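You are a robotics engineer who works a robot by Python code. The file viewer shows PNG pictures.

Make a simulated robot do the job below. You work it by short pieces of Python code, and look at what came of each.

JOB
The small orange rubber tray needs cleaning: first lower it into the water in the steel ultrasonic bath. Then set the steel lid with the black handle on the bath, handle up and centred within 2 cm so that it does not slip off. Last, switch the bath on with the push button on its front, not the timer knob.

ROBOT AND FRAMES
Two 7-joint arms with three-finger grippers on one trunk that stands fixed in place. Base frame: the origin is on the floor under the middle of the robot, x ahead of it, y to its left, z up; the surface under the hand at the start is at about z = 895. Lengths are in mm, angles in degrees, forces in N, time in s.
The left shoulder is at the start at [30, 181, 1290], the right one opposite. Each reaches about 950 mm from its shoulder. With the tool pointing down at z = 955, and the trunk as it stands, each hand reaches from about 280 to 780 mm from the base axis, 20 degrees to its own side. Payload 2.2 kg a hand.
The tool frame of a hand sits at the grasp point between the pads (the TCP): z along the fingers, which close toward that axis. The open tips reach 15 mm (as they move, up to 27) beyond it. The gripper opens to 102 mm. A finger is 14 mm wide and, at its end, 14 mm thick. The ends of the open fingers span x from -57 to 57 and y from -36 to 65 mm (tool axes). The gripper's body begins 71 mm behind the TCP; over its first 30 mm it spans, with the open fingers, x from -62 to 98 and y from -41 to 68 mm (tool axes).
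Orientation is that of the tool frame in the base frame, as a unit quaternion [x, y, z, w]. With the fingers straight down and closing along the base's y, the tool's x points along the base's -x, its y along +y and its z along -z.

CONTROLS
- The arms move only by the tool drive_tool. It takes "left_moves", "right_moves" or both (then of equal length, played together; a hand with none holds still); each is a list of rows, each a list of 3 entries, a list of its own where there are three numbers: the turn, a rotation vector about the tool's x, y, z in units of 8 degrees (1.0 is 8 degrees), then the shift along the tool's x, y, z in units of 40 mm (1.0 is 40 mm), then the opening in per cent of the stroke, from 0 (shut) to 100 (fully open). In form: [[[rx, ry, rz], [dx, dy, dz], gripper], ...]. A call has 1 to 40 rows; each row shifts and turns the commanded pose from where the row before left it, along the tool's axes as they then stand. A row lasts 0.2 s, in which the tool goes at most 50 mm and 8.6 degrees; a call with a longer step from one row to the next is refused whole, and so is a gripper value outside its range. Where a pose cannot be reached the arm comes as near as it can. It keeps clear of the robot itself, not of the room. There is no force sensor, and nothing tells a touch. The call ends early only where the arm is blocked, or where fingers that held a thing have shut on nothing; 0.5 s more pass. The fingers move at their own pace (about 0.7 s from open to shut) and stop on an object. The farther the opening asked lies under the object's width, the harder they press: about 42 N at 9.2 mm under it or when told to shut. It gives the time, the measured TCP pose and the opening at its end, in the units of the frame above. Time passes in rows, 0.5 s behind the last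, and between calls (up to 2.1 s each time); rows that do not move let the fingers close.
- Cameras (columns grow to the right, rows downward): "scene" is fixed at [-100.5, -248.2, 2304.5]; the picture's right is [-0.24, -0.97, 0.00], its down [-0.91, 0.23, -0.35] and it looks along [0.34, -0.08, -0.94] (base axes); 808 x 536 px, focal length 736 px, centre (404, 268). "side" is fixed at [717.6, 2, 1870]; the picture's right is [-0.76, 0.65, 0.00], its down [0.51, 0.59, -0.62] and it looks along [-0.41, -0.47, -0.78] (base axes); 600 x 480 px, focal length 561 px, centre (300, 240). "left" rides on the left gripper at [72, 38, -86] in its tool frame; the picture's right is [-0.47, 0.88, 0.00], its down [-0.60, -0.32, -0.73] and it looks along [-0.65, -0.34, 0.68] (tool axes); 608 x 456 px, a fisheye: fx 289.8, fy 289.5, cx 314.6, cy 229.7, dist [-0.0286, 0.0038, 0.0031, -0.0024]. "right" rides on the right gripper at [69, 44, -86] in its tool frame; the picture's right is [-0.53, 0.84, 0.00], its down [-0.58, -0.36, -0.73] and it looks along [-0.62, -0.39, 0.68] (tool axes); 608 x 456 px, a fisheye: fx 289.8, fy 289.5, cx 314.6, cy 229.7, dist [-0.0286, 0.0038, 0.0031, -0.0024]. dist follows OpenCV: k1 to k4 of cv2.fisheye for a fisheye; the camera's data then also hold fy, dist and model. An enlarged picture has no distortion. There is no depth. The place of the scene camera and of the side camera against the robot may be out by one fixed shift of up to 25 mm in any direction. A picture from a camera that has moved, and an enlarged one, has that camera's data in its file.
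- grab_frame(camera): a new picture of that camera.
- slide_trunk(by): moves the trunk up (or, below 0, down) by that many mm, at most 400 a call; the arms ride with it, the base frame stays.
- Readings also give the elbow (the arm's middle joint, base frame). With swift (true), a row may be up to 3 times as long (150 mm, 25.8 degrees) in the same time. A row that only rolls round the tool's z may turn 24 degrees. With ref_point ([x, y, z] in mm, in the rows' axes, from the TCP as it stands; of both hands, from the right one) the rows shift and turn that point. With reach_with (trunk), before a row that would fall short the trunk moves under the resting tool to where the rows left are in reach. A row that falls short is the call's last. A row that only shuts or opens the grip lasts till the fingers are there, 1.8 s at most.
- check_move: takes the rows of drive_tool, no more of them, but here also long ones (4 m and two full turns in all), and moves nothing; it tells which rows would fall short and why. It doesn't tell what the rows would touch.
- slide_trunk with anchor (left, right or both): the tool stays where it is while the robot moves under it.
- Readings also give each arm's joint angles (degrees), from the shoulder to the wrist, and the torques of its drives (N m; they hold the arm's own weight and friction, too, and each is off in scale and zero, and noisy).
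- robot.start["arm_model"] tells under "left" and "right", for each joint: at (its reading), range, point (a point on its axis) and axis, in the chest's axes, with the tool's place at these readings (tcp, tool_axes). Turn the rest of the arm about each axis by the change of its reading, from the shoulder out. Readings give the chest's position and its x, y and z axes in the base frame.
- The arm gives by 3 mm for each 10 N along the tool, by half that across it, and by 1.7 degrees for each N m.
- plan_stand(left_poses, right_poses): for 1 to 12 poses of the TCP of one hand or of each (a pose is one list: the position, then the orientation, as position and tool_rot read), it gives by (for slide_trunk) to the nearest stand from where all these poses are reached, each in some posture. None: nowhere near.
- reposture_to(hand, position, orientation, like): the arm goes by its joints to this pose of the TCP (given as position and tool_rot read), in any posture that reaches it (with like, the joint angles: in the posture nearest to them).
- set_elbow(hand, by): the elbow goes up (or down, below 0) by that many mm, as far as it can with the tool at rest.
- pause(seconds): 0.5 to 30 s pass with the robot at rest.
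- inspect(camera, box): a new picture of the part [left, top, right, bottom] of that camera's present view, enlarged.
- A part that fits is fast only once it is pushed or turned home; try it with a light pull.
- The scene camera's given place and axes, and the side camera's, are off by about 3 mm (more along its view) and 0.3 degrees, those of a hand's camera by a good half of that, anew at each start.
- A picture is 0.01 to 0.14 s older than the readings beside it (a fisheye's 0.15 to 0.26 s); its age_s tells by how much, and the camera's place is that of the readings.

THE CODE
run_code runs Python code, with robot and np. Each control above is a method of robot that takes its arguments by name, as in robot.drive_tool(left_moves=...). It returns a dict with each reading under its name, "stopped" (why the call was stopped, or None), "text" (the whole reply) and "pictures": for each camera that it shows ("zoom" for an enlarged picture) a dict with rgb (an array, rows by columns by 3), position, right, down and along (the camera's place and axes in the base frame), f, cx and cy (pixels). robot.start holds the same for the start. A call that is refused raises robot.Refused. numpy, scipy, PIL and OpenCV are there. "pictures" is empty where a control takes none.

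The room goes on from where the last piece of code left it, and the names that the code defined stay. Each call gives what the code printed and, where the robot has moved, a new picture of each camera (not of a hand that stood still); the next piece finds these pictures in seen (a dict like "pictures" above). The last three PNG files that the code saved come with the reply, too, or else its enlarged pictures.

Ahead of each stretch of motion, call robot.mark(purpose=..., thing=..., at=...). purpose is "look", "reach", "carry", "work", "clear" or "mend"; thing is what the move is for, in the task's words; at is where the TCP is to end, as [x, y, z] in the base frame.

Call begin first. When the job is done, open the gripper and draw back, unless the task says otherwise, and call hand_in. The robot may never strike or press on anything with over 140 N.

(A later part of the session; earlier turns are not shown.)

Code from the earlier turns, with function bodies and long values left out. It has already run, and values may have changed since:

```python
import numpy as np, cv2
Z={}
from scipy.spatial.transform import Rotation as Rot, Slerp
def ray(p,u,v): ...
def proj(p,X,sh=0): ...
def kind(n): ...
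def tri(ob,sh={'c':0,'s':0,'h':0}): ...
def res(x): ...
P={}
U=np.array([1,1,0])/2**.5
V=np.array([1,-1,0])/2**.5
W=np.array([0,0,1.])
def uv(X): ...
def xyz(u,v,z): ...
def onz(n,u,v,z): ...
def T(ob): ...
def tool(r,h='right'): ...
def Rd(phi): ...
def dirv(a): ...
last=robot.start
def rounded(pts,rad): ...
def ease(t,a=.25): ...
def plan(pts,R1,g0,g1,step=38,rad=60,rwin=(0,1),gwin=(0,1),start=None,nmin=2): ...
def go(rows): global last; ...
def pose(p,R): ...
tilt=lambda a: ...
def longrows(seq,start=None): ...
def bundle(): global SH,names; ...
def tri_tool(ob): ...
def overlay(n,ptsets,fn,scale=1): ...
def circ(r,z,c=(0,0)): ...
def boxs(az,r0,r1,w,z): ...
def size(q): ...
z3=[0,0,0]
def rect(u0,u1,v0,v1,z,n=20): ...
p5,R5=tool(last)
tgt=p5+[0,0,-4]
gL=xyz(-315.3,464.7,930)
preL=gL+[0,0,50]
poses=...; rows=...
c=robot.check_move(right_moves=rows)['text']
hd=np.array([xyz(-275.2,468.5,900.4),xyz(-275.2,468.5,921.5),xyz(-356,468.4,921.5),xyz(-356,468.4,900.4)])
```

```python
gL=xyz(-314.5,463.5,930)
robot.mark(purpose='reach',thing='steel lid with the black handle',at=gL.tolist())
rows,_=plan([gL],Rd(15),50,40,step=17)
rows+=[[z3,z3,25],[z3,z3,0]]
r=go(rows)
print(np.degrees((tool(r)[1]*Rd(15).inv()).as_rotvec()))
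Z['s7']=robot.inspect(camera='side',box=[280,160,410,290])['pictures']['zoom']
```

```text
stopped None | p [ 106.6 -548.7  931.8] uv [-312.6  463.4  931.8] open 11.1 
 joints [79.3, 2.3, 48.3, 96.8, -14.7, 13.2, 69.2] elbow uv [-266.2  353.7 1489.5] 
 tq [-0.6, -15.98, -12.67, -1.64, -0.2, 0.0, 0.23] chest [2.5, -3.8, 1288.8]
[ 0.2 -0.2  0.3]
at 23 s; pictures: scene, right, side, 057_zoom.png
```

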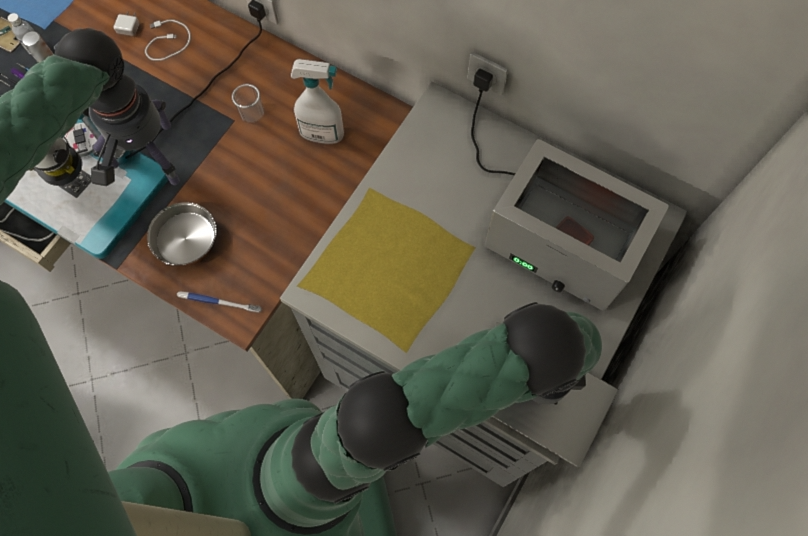

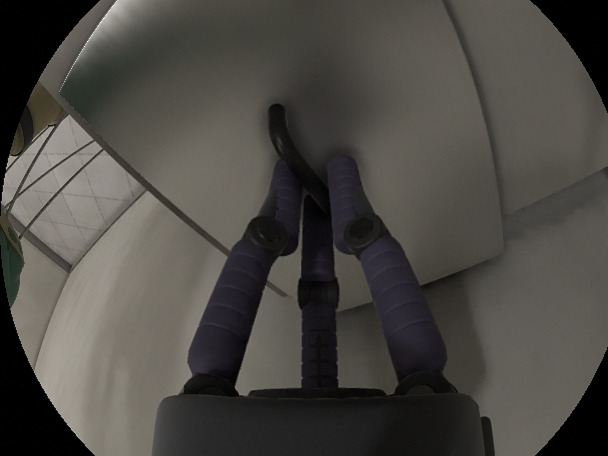

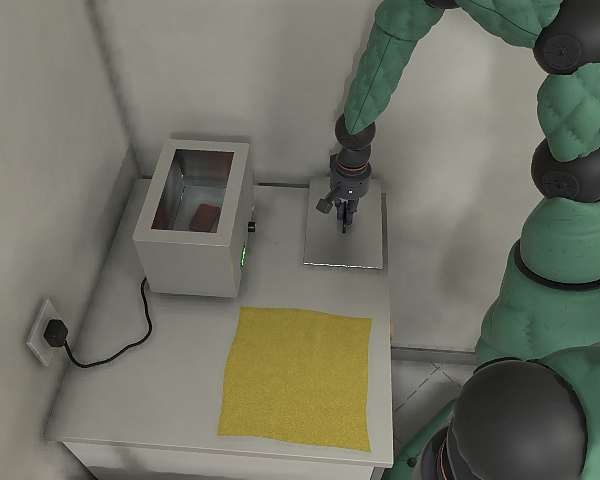

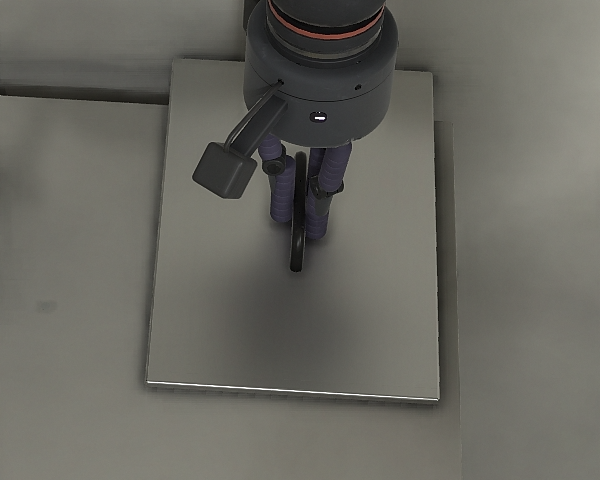

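```python
Z['r7']=seen['right'];p7,R7=tool(last)
onL=xyz(-215.8,759.2,1113.5)
rows,poses=plan([xyz(-280,470,1160),xyz(-222,730,1150),onL+[0,0,22]],Rd(15),0,0,rad=[110,30],step=28)
print(np.array([uv(p) for p,_ in poses]))
c=robot.check_move(right_moves=rows)['text'];print(c)
if 'every row' in c:
    robot.mark(purpose='carry',thing='steel lid with the black handle',at=onL.tolist())
    r=go(rows)
    Z['s8']=robot.inspect(camera='side',box=[100,90,310,270])['pictures']['zoom']
```

```text
[[-312.3  463.4  934. ]
 [-311.3  463.6  940.8]
 [-309.7  464.   952. ]
 [-307.5  464.4  967.6]
 [-304.6  465.   987.8]
 [-301.1  465.7 1012.5]
 [-297.2  466.5 1039.3]
 [-293.3  467.9 1066.2]
 [-288.5  472.9 1092.4]
 [-282.8  483.7 1116.6]
 [-276.1  501.2 1136.1]
 [-269.2  524.1 1148.8]
 [-262.5  549.6 1154.8]
 [-256.4  576.  1155.9]
 [-250.4  602.5 1154.9]
 [-244.5  629.  1153.9]
 [-238.6  655.5 1152.9]
 [-232.7  682.  1151.8]
 [-227.3  706.3 1150.8]
 [-223.   726.  1147.8]
 [-219.7  740.9 1143.5]
 [-217.5  751.2 1139.3]
 [-216.2  757.2 1136.5]
 [-215.8  759.2 1135.5]]
every row is in reach
stopped None | p [ 383.2 -690.5 1133.9] uv [-217.3  759.2 1133.9] open 11.1 
 joints [52.0, 22.0, 19.9, 61.1, -14.0, 61.5, 88.4] elbow uv [-194.1  434.1 1499.6] 
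 tq [-3.55, -23.81, -17.97, -7.91, -0.07, -0.12, 0.13] chest [4.6, -2.3, 1288.8]
at 28 s; pictures: scene, right, side, 061_zoom.png
```

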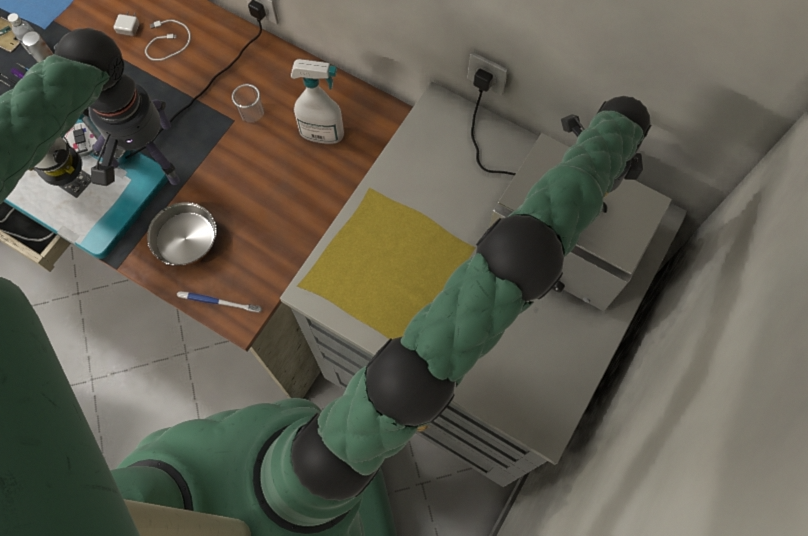

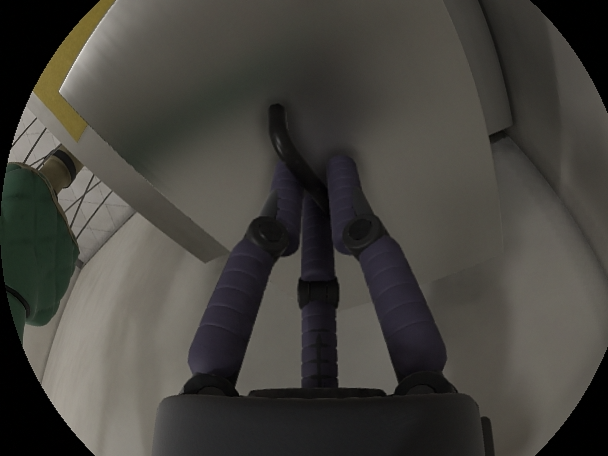

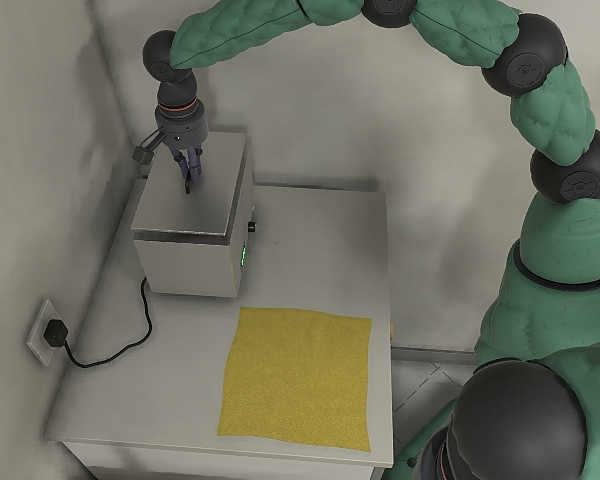

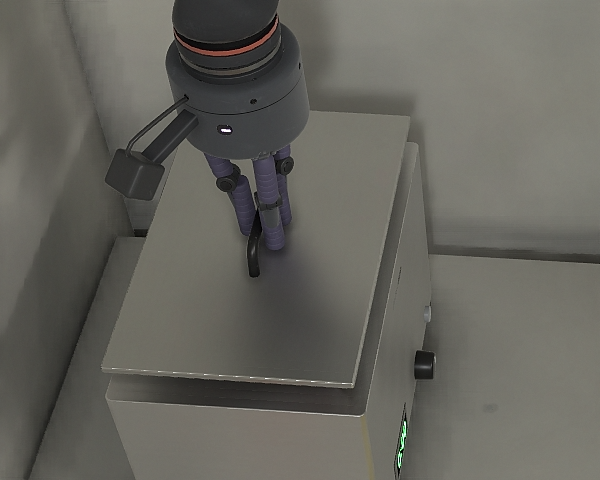

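```python
Z['c8']=robot.inspect(camera='scene',box=[470,120,690,310])['pictures']['zoom']
```

```text
at 28 s; pictures: 063_zoom.png
```

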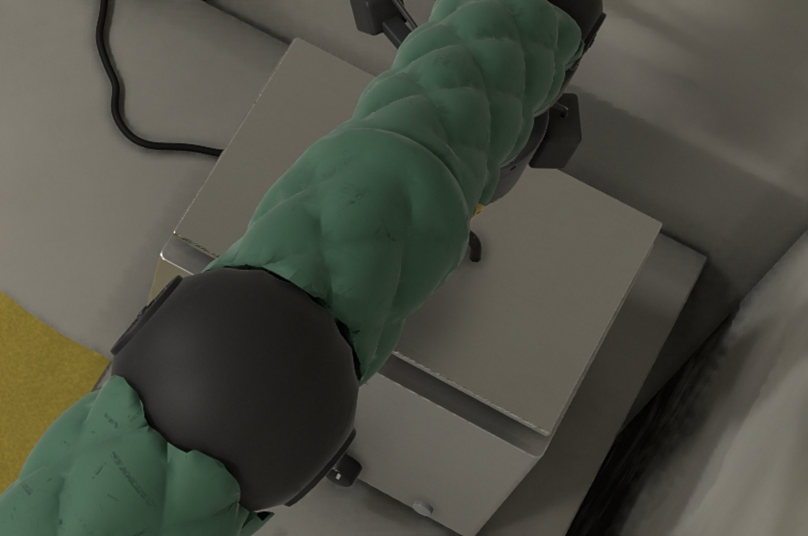

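```python
L={}
for k,o in {'BL':[('c8',294,38),('s8',101,368)],'FL':[('c8',174,232),('s8',354,384)],'FR':[('c8',550,433),('s8',410,116)]}.items():
    L[k],e=T(o);print(k,uv(L[k]),e,uv(P[k]))
print(uv(onz('c8',662,222,1102)),uv(P['BR']))
print('lid c',uv((L['BL']+L['FR'])/2),'bath c',uv((P['BL']+P['FR'])/2))
print(np.degrees((tool(last)[1]*Rd(15).inv()).as_rotvec()))
```

```text
BL [ -87.5  845.9 1105.6] [0.7 0.7] [ -83.7  848.3 1077. ]
FL [ -86.9  680.1 1106.1] [0.5 0.5] [ -84.2  676.5 1076.5]
FR [-347.4  678.7 1107.6] [0.1 0.1] [-351.7  675.9 1077.5]
[-348.7  848.4 1102. ] [-352.1  849.9 1076.8]
lid c [-217.5  762.3 1106.6] bath c [-217.7  762.1 1077.2]
[-0.1  0.2 -0.4]
at 28 s; pictures: none, as the robot has not moved
```

```python
p8,R8=tool(last);tgt=p8+[0,0,-24.5]
robot.mark(purpose='carry',thing='steel lid with the black handle',at=tgt.tolist())
rows,_=plan([tgt],Rd(15),0,0,step=7)
r=go(rows)
Z['s9']=robot.inspect(camera='side',box=[120,170,270,270])['pictures']['zoom']
Z['c9']=robot.inspect(camera='scene',box=[470,120,690,310])['pictures']['zoom']
```

```text
stopped None | p [ 384.2 -690.7 1110.9] uv [-216.7  760.1 1110.9] open 10.6 
 joints [52.7, 23.2, 21.0, 61.3, -13.8, 58.7, 87.7] elbow uv [-198.4  437.4 1487.8] 
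 tq [-3.9, -22.53, -17.38, -7.8, 0.03, -0.11, 0.21] chest [4.3, -2.1, 1288.9]
at 29 s; pictures: scene, right, side, 065_zoom.png, 066_zoom.png
```

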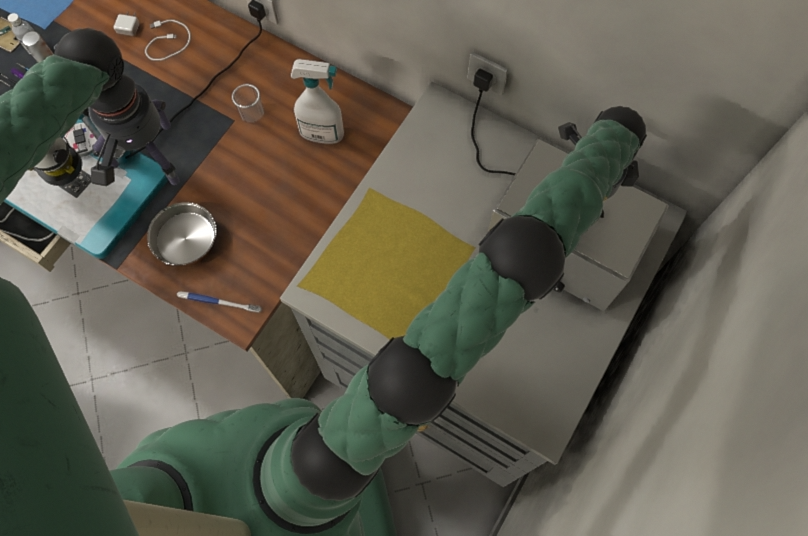

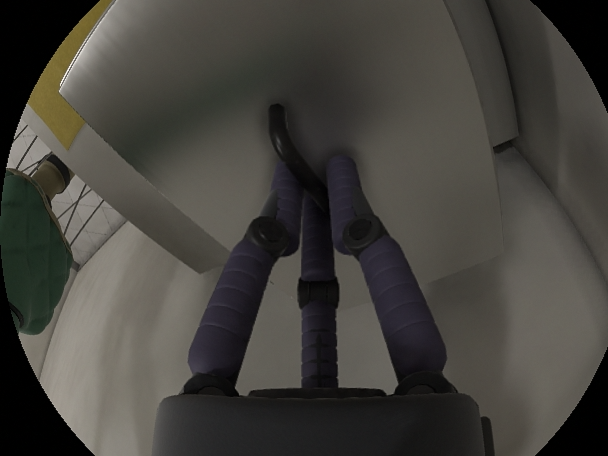

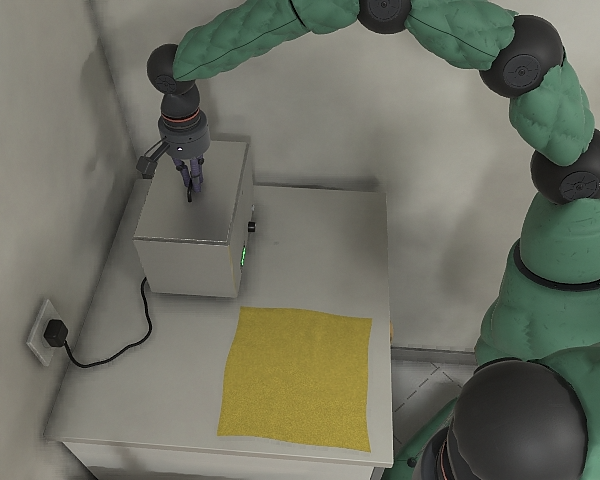

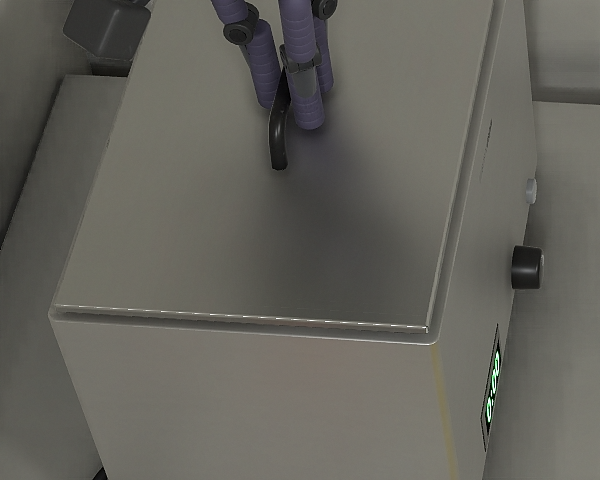

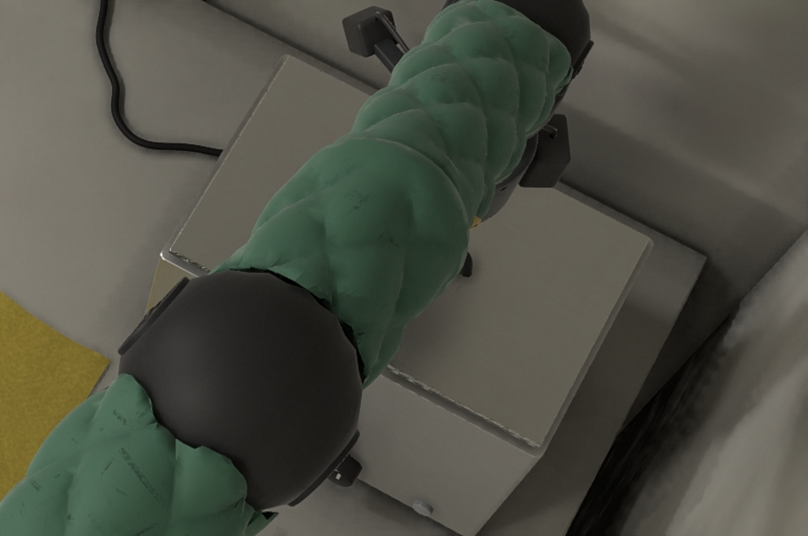

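```python
for k,o in {'BL':[('c9',287,55),('s9',54,304)],'FL':[('c9',169,249),('s9',429,327)]}.items():
    X,e=T(o);print(k,uv(X),e)
Z['c_btn']=robot.inspect(camera='scene',box=[535,265,625,325])['pictures']['zoom']
Z['s_btn']=robot.inspect(camera='side',box=[212,190,287,250])['pictures']['zoom']
AM=robot.start['arm_model']['right']
def FK(q,r=None):
    r=r or last;C=np.array(r['chest axes']).T;c0=np.array(r['chest position'])
    Rm=np.eye(3);t=np.zeros(3);pts=[];ax=[]
    for i in range(7):
        a=np.array(AM['axis'][i]);a/=np.linalg.norm(a);p=np.array(AM['point'][i])
        pts.append(c0+C@(Rm@p+t));ax.append(C@Rm@a)
        Ri=Rot.from_rotvec(a*np.radians(q[i]-AM['at'][i])).as_matrix()
        t=t+Rm@(p-Ri@p);Rm=Rm@Ri
    return c0+C@(Rm@np.array(AM['tcp'])+t),Rot.from_matrix(C@Rm@np.array(AM['tool_axes']).T),np.array(pts),np.array(ax)
print(FK(last['right_joint angles'])[0],tool(last)[0])
def IK(q,p,R):
    q=np.array(q,float)
    for _ in range(40):
        x,Rx,pts,ax=FK(q);e=np.r_[(p-x)/300,(R*Rx.inv()).as_rotvec()]
        J=np.r_[np.cross(ax,x-pts).T/300,ax.T]
        q+=np.degrees(J.T@np.linalg.solve(J@J.T+1e-3*np.eye(6),e))
    return q
```

```text
BL [ -86.8  845.1 1084.5] [0.7 0.7]
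FL [ -87.2  678.7 1084.2] [0.2 0.2]
[ 380.7 -688.1 1115. ] [ 384.2 -690.7 1110.9]
at 29 s; pictures: 068_zoom.png, 069_zoom.png
```

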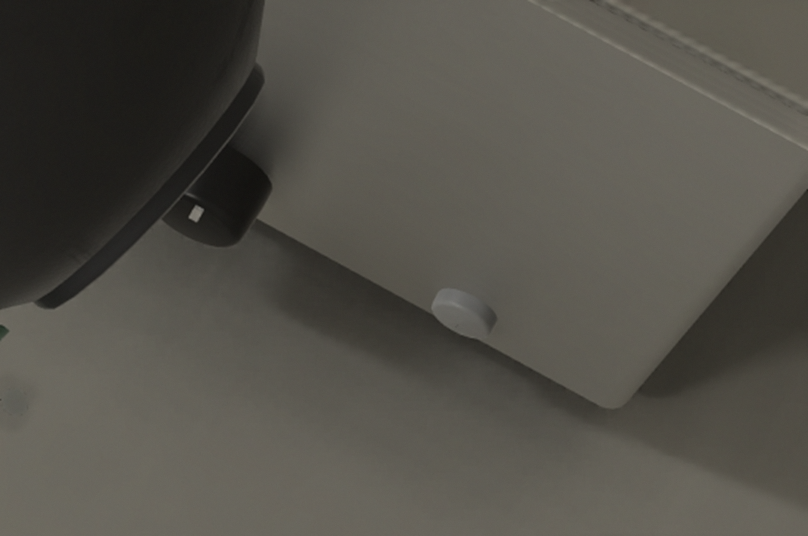

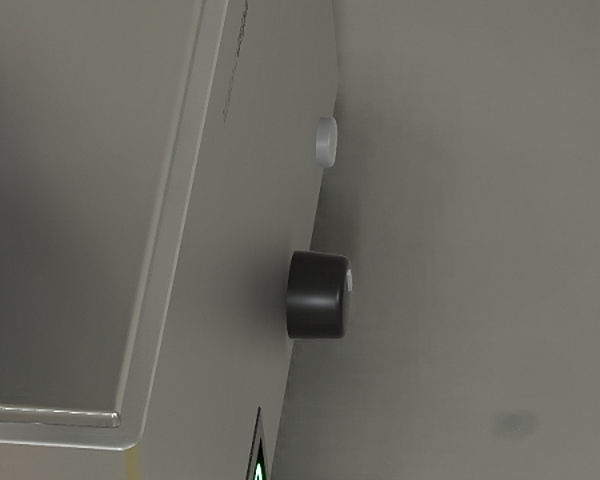

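```python
p9,R9=tool(last);tgt=p9+[0,0,-3.5]
robot.mark(purpose='carry',thing='steel lid with the black handle',at=tgt.tolist())
rows,_=plan([tgt],R9,0,0)
rows+=[[z3,z3,0],[z3,z3,32]]
r=go(rows)
B,e=T([('c_btn',461,319),('s_btn',332,143),('r_front',153,243)]);print('button',uv(B),e)
K,e=T([('c_btn',201,219),('s_btn',347,297),('r_front',303,250)]);print('knob',uv(K),e)
Z['s10']=robot.inspect(camera='side',box=[120,170,270,270])['pictures']['zoom']
```

```text
stopped None | p [ 383.1 -689.8 1108.9] uv [-216.9  758.7 1108.9] open 30.9 
 joints [52.7, 23.4, 21.1, 61.2, -13.9, 58.5, 87.7] elbow uv [-197.   438.8 1488.4] 
 tq [-3.14, -21.35, -14.72, -5.8, -0.27, -0.13, 0.25] chest [4.4, -1.8, 1288.8]
button [-313.   671.3  922.7] [0.6 0.3 0.4]
knob [-252.9  659.5  928.5] [0.5 0.1 0.5]
at 31 s; pictures: scene, right, side, 071_zoom.png
```

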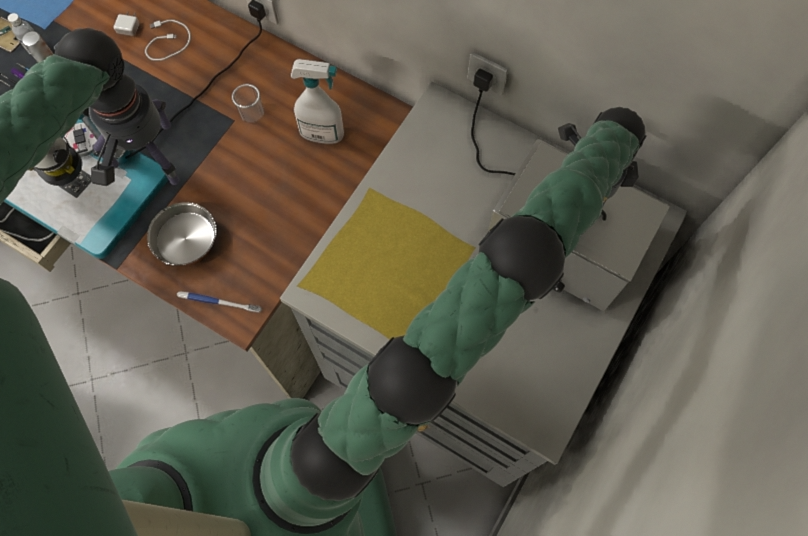

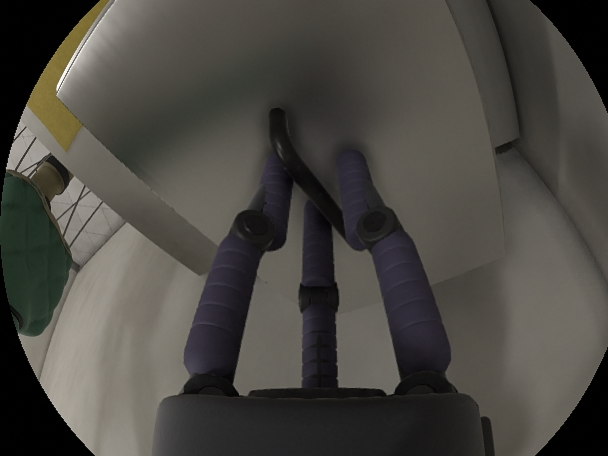

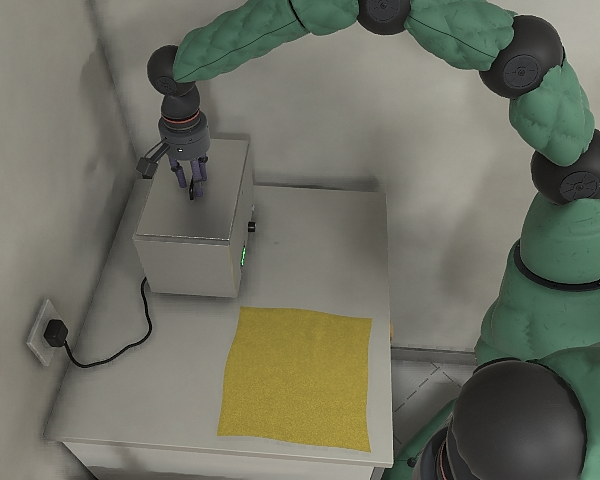

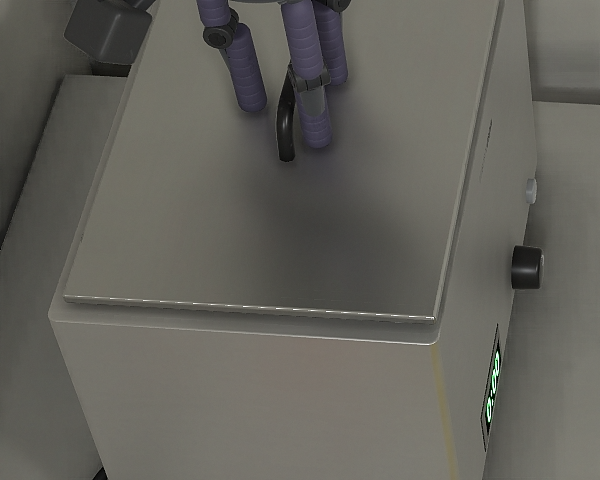

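```python
Z['c10']=robot.inspect(camera='scene',box=[470,120,690,310])['pictures']['zoom']
Z['r10']=robot.inspect(camera='right',box=[230,90,410,250])['pictures']['zoom']
Z['s10b']=robot.inspect(camera='side',box=[100,110,310,270])['pictures']['zoom']
for z in (1081,1084): print(uv(onz('s10',64,295,z)),uv(onz('s10',436,317,z)))
```

```text
[ -95.3  844.3 1081. ] [ -95.4  677.  1081. ]
[ -92.9  843.  1084. ] [ -93.   676.3 1084. ]
at 31 s; pictures: 073_zoom.png, 074_zoom.png, 075_zoom.png
```

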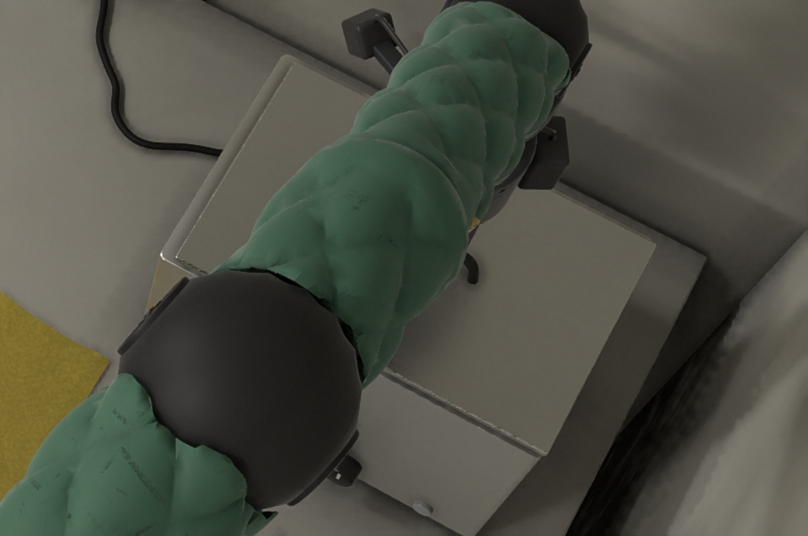

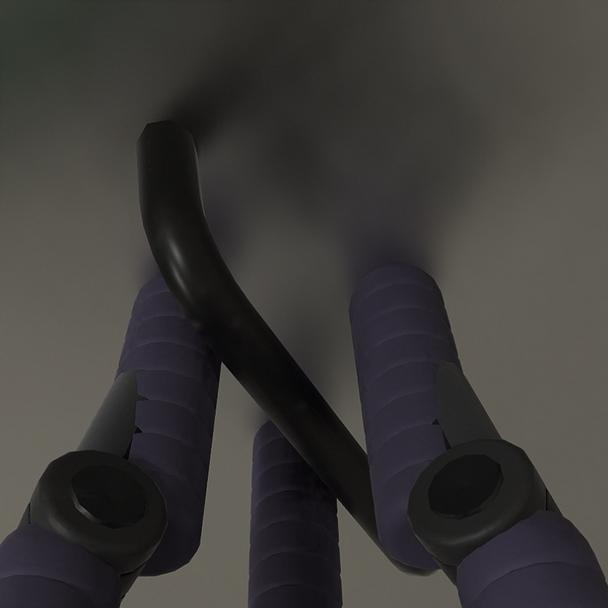

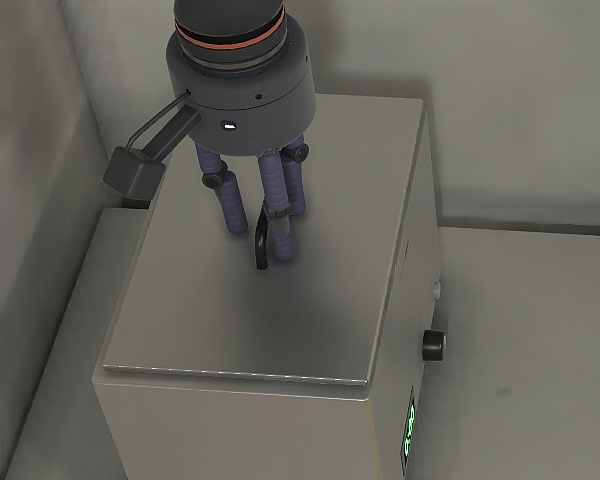

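```python
L={}
for k,o in {'BL':[('c10',295,62),('s10b',104,365)],'FL':[('c10',176,256),('s10b',367,381)],'FR':[('c10',546,452),('s10b',421,99)]}.items():
    L[k],e=T(o);print(k,uv(L[k]),e)
print('lid offset',uv((L['BL']+L['FR'])/2-(P['BL']+P['FR'])/2))
def Rpress(tl,az):
    z=dirv(az)*np.sin(np.radians(tl))-W*np.cos(np.radians(tl));y=V-z*(V@z);y/=np.linalg.norm(y)
    return Rot.from_matrix(np.c_[np.cross(y,z),y,z])
TIP=np.array([0,13.5,20.5])
for az in (-45,-55,-62,-68,-75):
    Rb=Rpress(50,az);pre=B+[0,0,3]-V*25-Rb.apply(TIP)
    rows,poses=plan([xyz(-217,759.5,1175),xyz(-285,585,1165),pre],Rb,32,0,rad=[25,90],rwin=(.25,.9),gwin=(.35,.55),step=32)
    q=last['right_joint angles'];Q=[]
    for p,R in poses: q=IK(q,p,R);Q.append(q)
    Q=np.array(Q);print(az,'J5',Q[:,4].round(),'\n   J6',Q[:,5].round(),'\n   end',Q[-1],uv(FK(Q[-1])[2])[[3,5]].ravel(),robot.check_move(right_moves=rows)['text'])
```

```text
BL [ -93.6  842.7 1083.4] [0.2 0.2]
FL [ -93.3  677.4 1083.3] [0. 0.]
FR [-353.   678.5 1083.4] [0.6 0.6]
lid offset [-5.6 -1.5  6.2]
-45 J5 [-14. -14. -14. -14. -14. -13. -13. -11.  -6.   4.  28.  56.  71.  82.  91.  97. 101. 102. 103.] 
   J6 [59. 60. 62. 64. 62. 57. 51. 42. 31. 21. 13. 12. 15. 19. 22. 24. 25. 26. 26.] 
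   end [ 81.1 -18.8 128.   14.2 102.7  25.7 -41.9] [-182.3  248.7 1329.6 -313.   446.9 1075.4] every row is in reach
-55 J5 [-14. -14. -14. -14. -14. -14. -14. -14. -14. -12.  -5. -22. -20. -19. -20. -20. -21. -21. -21.] 
   J6 [ 59.  60.  62.  64.  62.  57.  51.  41.  31.  19.   7.  -7. -17. -28. -37. -42. -44. -45. -45.] 
   end [ 77.3  12.1  56.3  88.3 -20.8 -45.   71.1] [-270.7  385.1 1417.3 -282.   449.6 1075.8] every row is in reach
-62 J5 [-14. -14. -14. -14. -14. -14. -15. -17. -19. -23. -34. -48. -55. -57. -56. -53. -50. -47. -46.] 
   J6 [59. 60. 62. 64. 62. 58. 51. 42. 31. 20. 10.  4.  1. -2. -5. -7. -8. -9. -9.] 
   end [ 74.3 -20.4 143.6  -5.  -46.4  -9.1  98. ] [-147.7  218.4 1305.2 -260.5  454.7 1076.5] every row is in reach
-68 J5 [-14. -14. -14. -14. -14. -14. -16. -19. -23. -31. -47. -65. -76. -83. -87. -90. -93. -94. -94.] 
   J6 [59. 60. 62. 64. 62. 58. 51. 42. 32. 22. 13.  9.  7.  5.  3.  1.  1.  1.  1.] 
   end [ 71.5   6.4 152.  -47.3 -93.8   0.5 142.7] [-127.7  195.8 1270.4 -242.5  461.2 1077.2] right hand would fall short: row 14, 15, 16, 17 (row 14: joint 3, 7 at its end (1 is at the shoulder); short by 20.0 mm and 4.0 degrees; another posture of the arm reaches the last pose; with reach_with the robot looks for a place from which the rows are in reach)
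-75 J5 [ -14.  -14.  -14.  -14.  -14.  -14.  -17.  -21.  -27.  -37.  -56.  -75.  -90. -101. -110. -118. -124. -128. -129.] 
   J6 [59. 60. 62. 64. 63. 58. 51. 43. 34. 24. 17. 14. 13. 12. 12. 11. 11. 11. 12.] 
   end [  68.2  -19.1  145.    -7.8 -129.1   11.6  175.7] [-139.1  218.6 1302.4 -222.2  471.  1078.1] right hand would fall short: row 14, 15, 16, 17 (row 14: joint 3, 7 at its end (1 is at the shoulder); short by 10.0 mm and 2.0 degrees; another posture of the arm reaches the last pose; with reach_with the robot looks for a place from which the rows are in reach)
at 31 s; pictures: scene, side
```

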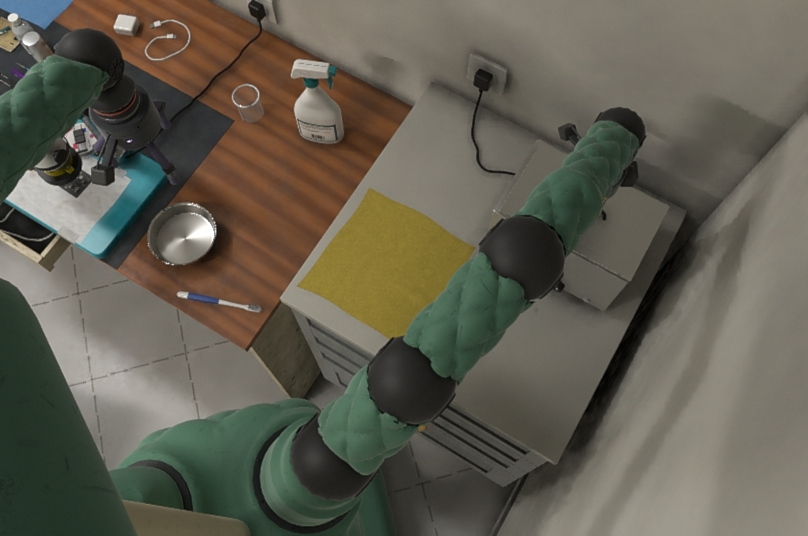

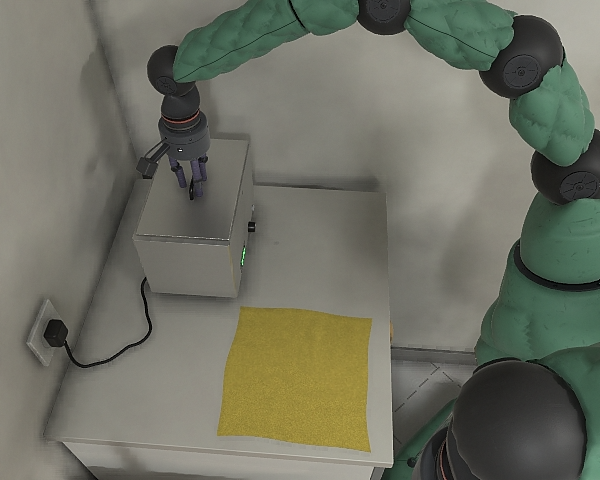

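```python
Rb=Rpress(50,-55.5);pre=B+[0,0,6]-V*25-Rb.apply(TIP)
rows,poses=plan([xyz(-217,759.5,1178),xyz(-285,580,1168),pre],Rb,32,0,rad=[25,90],rwin=(.25,.9),gwin=(.35,.55),step=28)
for p,R in poses: print(uv(p+R.apply([0,15,24])),uv(p+R.apply([85,68,-85])))
c=robot.check_move(right_moves=rows)['text'];print(c)
ok=all((uv(p+R.apply(t))[1]<655) or (uv(p+R.apply(t))[2]>1084) for p,R in poses for t in ([0,15,24],[85,68,-85],[-50,50,-80]))
if 'every row' in c and ok:
    robot.mark(purpose='reach',thing='push button on the front of the bath',at=(B-Rb.apply(TIP)).tolist())
    r=go(rows);print('target',uv(pre),np.degrees((tool(r)[1]*Rb.inv()).as_rotvec()))
```

```text
[-216.8  773.8 1087.5] [-131.7  825.9 1196.8]
[-216.9  773.9 1095. ] [-131.7  826.  1204.3]
[-216.9  774.1 1107.6] [-131.7  826.2 1216.9]
[-216.9  774.3 1125.2] [-131.7  826.4 1234.5]
[-218.9  769.6 1146.6] [-133.7  821.7 1255.9]
[-227.9  746.  1152.5] [-142.6  797.8 1261.9]
[-237.7  720.7 1151.4] [-151.8  769.9 1261.5]
[-247.7  695.9 1150.7] [-160.4  739.8 1261.9]
[-257.7  671.7 1150. ] [-168.4  707.6 1262.5]
[-268.2  648.6 1145.1] [-176.5  674.9 1258.3]
[-278.7  629.3 1132.2] [-184.8  645.9 1245.4]
[-287.5  618.7 1111. ] [-191.3  625.6 1223.3]
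[-293.4  617.4 1086.1] [-195.1  614.8 1196.7]
[-297.1  621.9 1060.9] [-196.8  609.9 1169.2]
[-300.2  627.7 1035.9] [-198.1  606.4 1141. ]
[-303.3  633.3 1011. ] [-199.5  603.  1112.1]
[-306.3  638.5  986.6] [-201.1  600.3 1083.5]
[-308.8  642.8  965.9] [-202.6  599.2 1059.4]
[-310.7  646.   949.5] [-204.1  599.4 1041. ]
[-312.1  648.2  937.4] [-205.4  600.9 1028.4]
[-313.   649.5  930. ] [-206.2  602.3 1021.1]
[-313.2  649.9  927.6] [-206.5  602.7 1018.6]
every row is in reach
stopped None | p [ 218.8 -660.2  930.5] uv [-312.1  621.5  930.5] open 0.0 
 joints [77.2, -6.7, 86.1, 66.3, 154.7, 34.5, -103.0] elbow uv [-232.4  328.8 1406.5] 
 tq [-0.74, -14.8, -14.11, -3.37, 0.0, 1.16, 0.12] chest [2.8, -2.4, 1287.8]
target [-312.3  622.   932. ] [0.5 0.2 0.1]
at 36 s; pictures: scene, right, side
```

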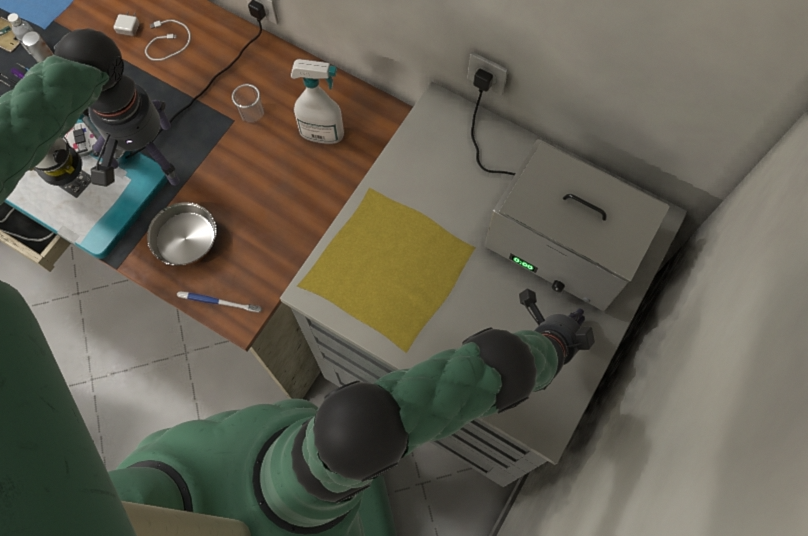

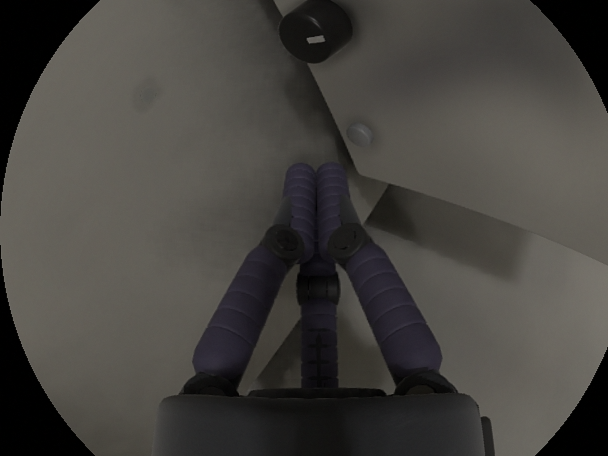

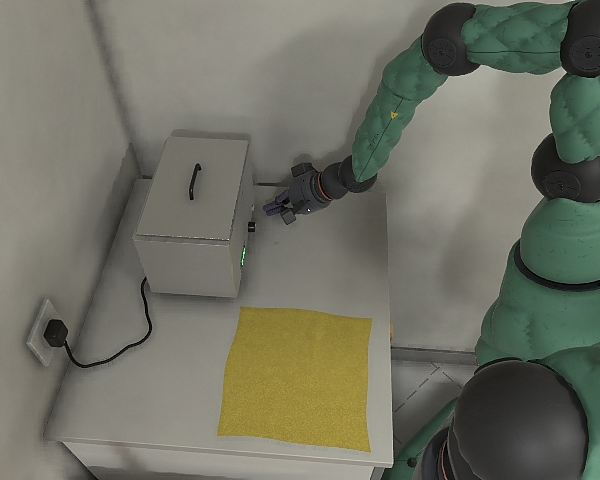

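```python
p11,R11=tool(last);tq_free=last['right_joint torques']
Z['r11']=seen['right'];Z['side11']=seen['side'];Z['scene11']=seen['scene']
Z['r11z']=robot.inspect(camera='right',box=[275,100,395,220])['pictures']['zoom']
Z['c11z']=robot.inspect(camera='scene',box=[535,275,625,335])['pictures']['zoom']
Z['s11z']=robot.inspect(camera='side',box=[222,180,297,240])['pictures']['zoom']
```

```text
at 36 s; pictures: 085_zoom.png, 086_zoom.png, 087_zoom.png
```

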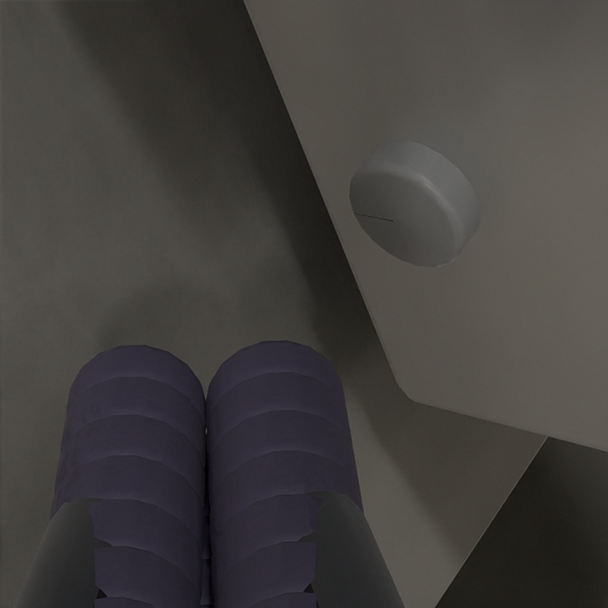

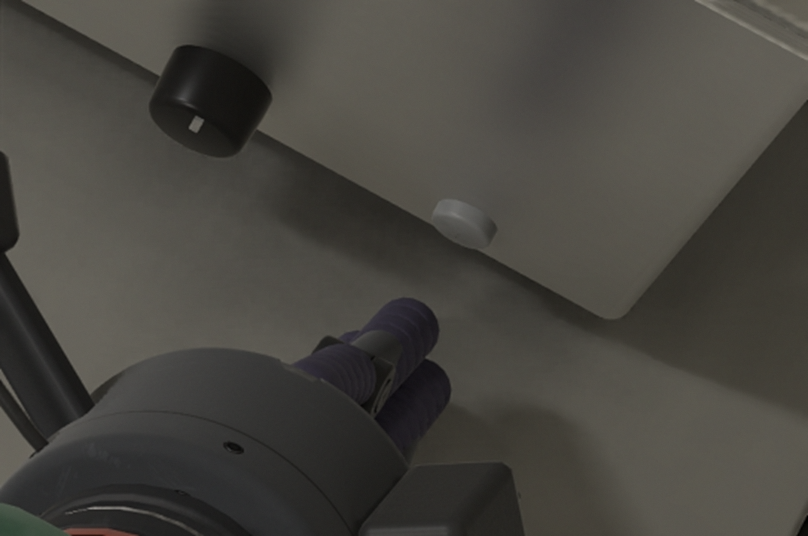

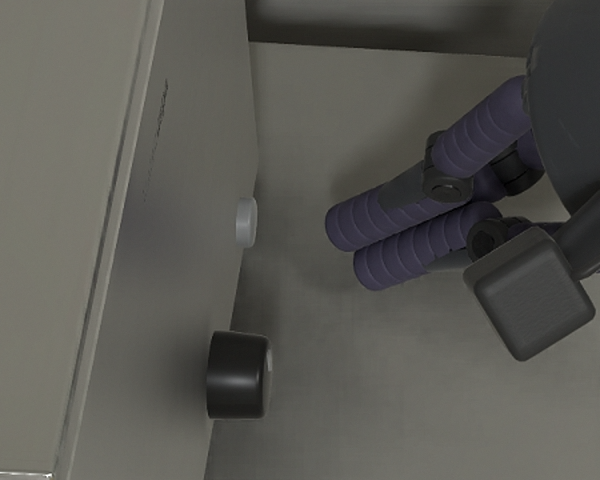

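```python
Bn,e=T([('r11z',397,220),('c11z',461,229),('s11z',253,223)]);print('button',uv(Bn),e)
Tc,e=T([('r11z',274,405),('c11z',409,327),('s11z',352,225)]);print('tip centre',uv(Tc),e,R11.inv().apply(Tc-p11))
for pair in ((0,1),(0,2),(1,2)):
    b=[('r11z',397,220),('c11z',461,229),('s11z',253,223)];t=[('r11z',274,405),('c11z',409,327),('s11z',352,225)]
    print(pair,uv(T([b[i] for i in pair])[0]-T([t[i] for i in pair])[0]))
```

```text
button [-313.6  670.3  922.9] [2.2 1.1 1.2]
tip centre [-312.8  643.1  925.7] [1.2 0.6 0.8] [ 0.3 10.7 19.3]
(0, 1) [-0.4 26.3 -2.1]
(0, 2) [-3.1 28.5 -4.7]
(1, 2) [-0.1 27.4 -2. ]
at 36 s; pictures: none, as the robot has not moved
```

```python
tgt=p11+V*24-U*0.7-W*1.5
rows,_=plan([tgt],R11,0,0,step=6)
c=robot.check_move(right_moves=rows)['text'];print(c)
if 'every row' in c:
    robot.mark(purpose='work',thing='push button on the front of the bath',at=tgt.tolist())
    r=go(rows);print('target',uv(tgt),'free tq',tq_free)
    Z['r12z']=robot.inspect(camera='right',box=[275,110,395,230])['pictures']['zoom']
    Z['c12z']=robot.inspect(camera='scene',box=[495,240,630,330])['pictures']['zoom']
    Z['s12z']=robot.inspect(camera='side',box=[222,180,297,240])['pictures']['zoom']
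```

```text
every row is in reach
stopped None | p [ 234.3 -676.2  929.5] uv [-312.5  643.8  929.5] open 0.0 
 joints [75.5, -3.8, 84.4, 63.0, 156.1, 32.1, -103.0] elbow uv [-233.9  339.8 1399.5] 
 tq [-2.55, -15.48, -14.64, -5.01, -0.13, 1.44, 0.16] chest [2.4, -2.1, 1287.9]
target [-312.8  645.5  929. ] free tq [-0.74, -14.8, -14.11, -3.37, 0.0, 1.16, 0.12]
at 38 s; pictures: scene, right, side, 090_zoom.png, 091_zoom.png, 092_zoom.png
```

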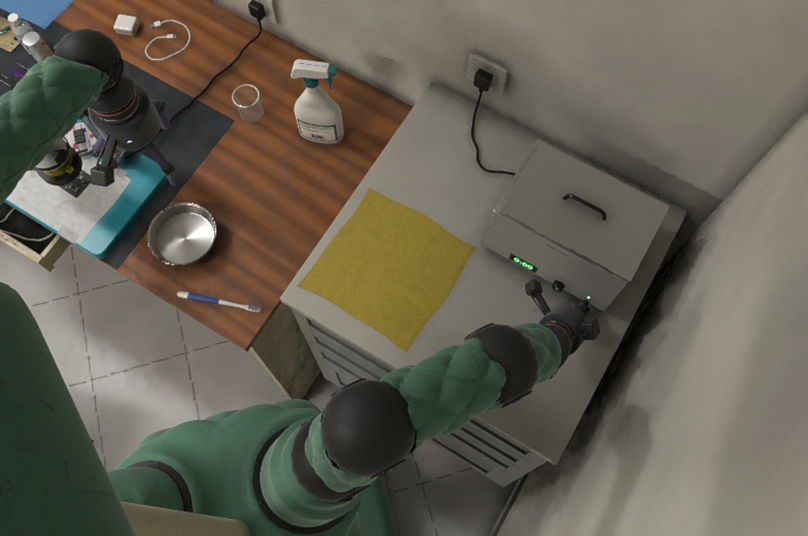

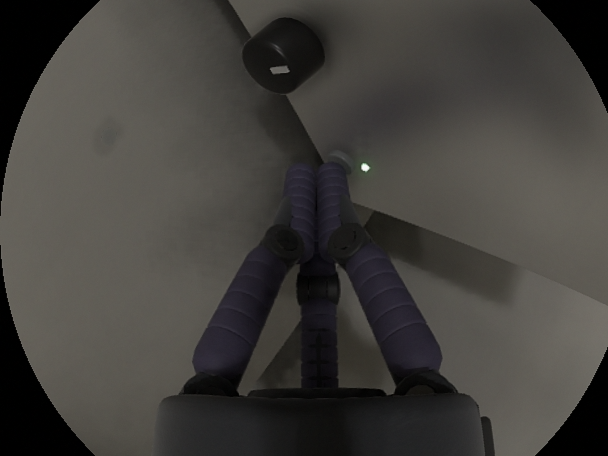

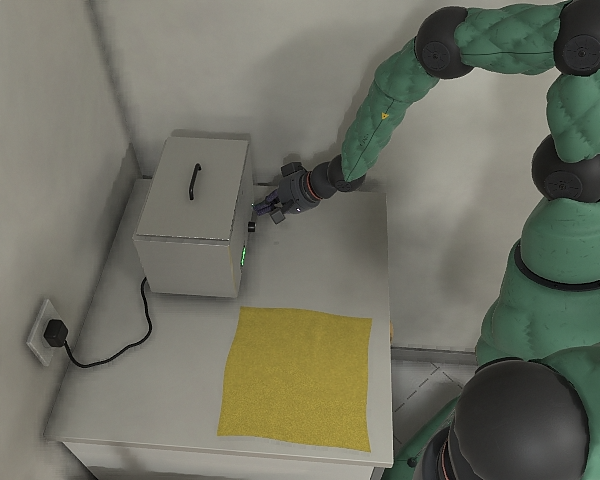

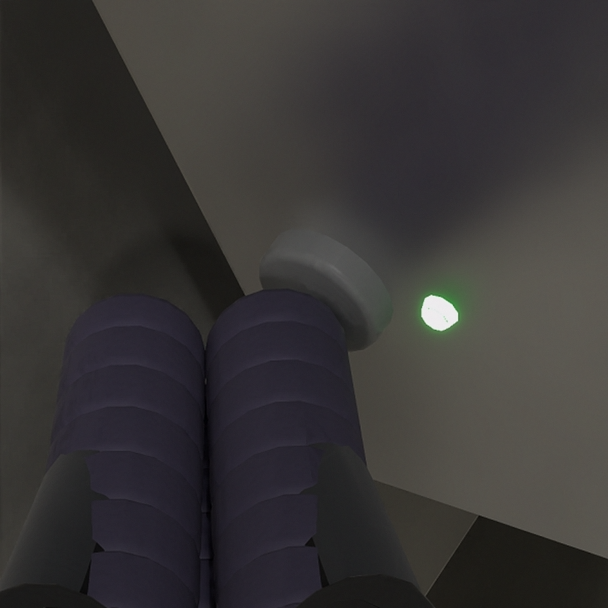

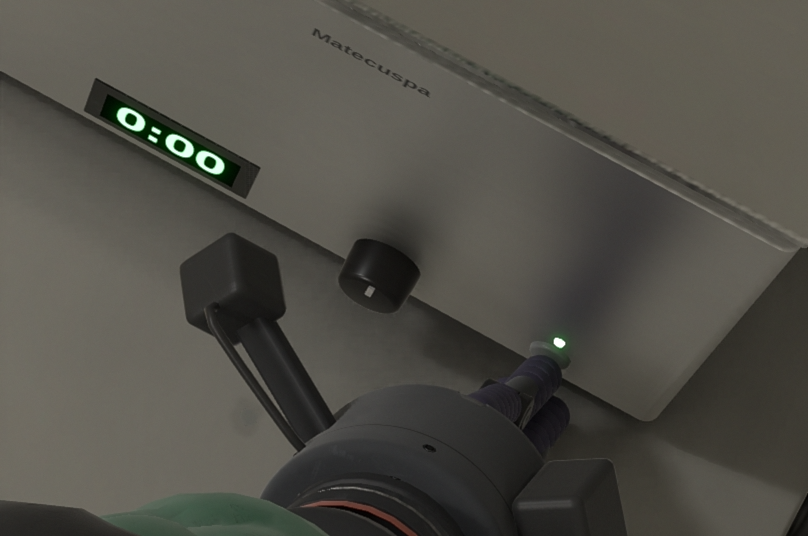

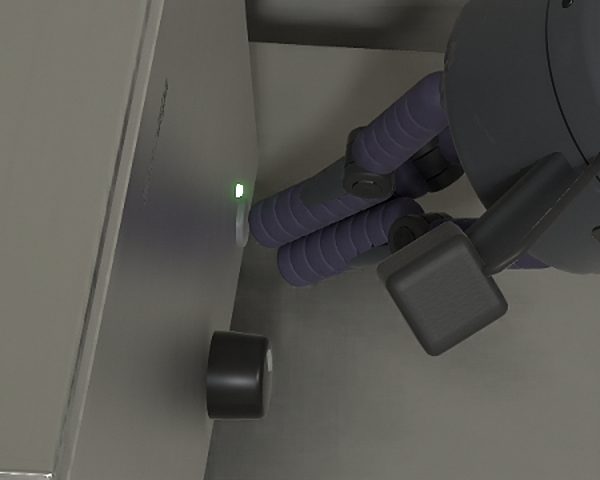

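```python
p12,R12=tool(last);end=xyz(-295,555,1050)
rows,_=plan([p12-V*45+W*8,end],R12,0,100,rad=30,gwin=(.6,1),step=28)
c=robot.check_move(right_moves=rows)['text'];print(c)
if 'every row' in c:
    robot.mark(purpose='clear',thing='push button on the front of the bath',at=end.tolist())
    r=go(rows)
    Z['c13']=robot.inspect(camera='scene',box=[470,130,690,320])['pictures']['zoom']
    Z['s13']=robot.inspect(camera='side',box=[100,110,310,270])['pictures']['zoom']
```

```text
every row is in reach
stopped None | p [ 184.7 -602.7 1049.6] uv [-295.6  556.8 1049.6] open 99.3 
 joints [79.6, -32.7, 77.3, 98.6, 149.0, 33.0, -98.5] elbow uv [-200.9  255.9 1516.6] 
 tq [-0.02, -9.85, -14.65, -4.32, 0.06, 1.07, 0.26] chest [2.4, -2.3, 1287.1]
at 40 s; pictures: scene, right, side, 096_zoom.png, 097_zoom.png
```

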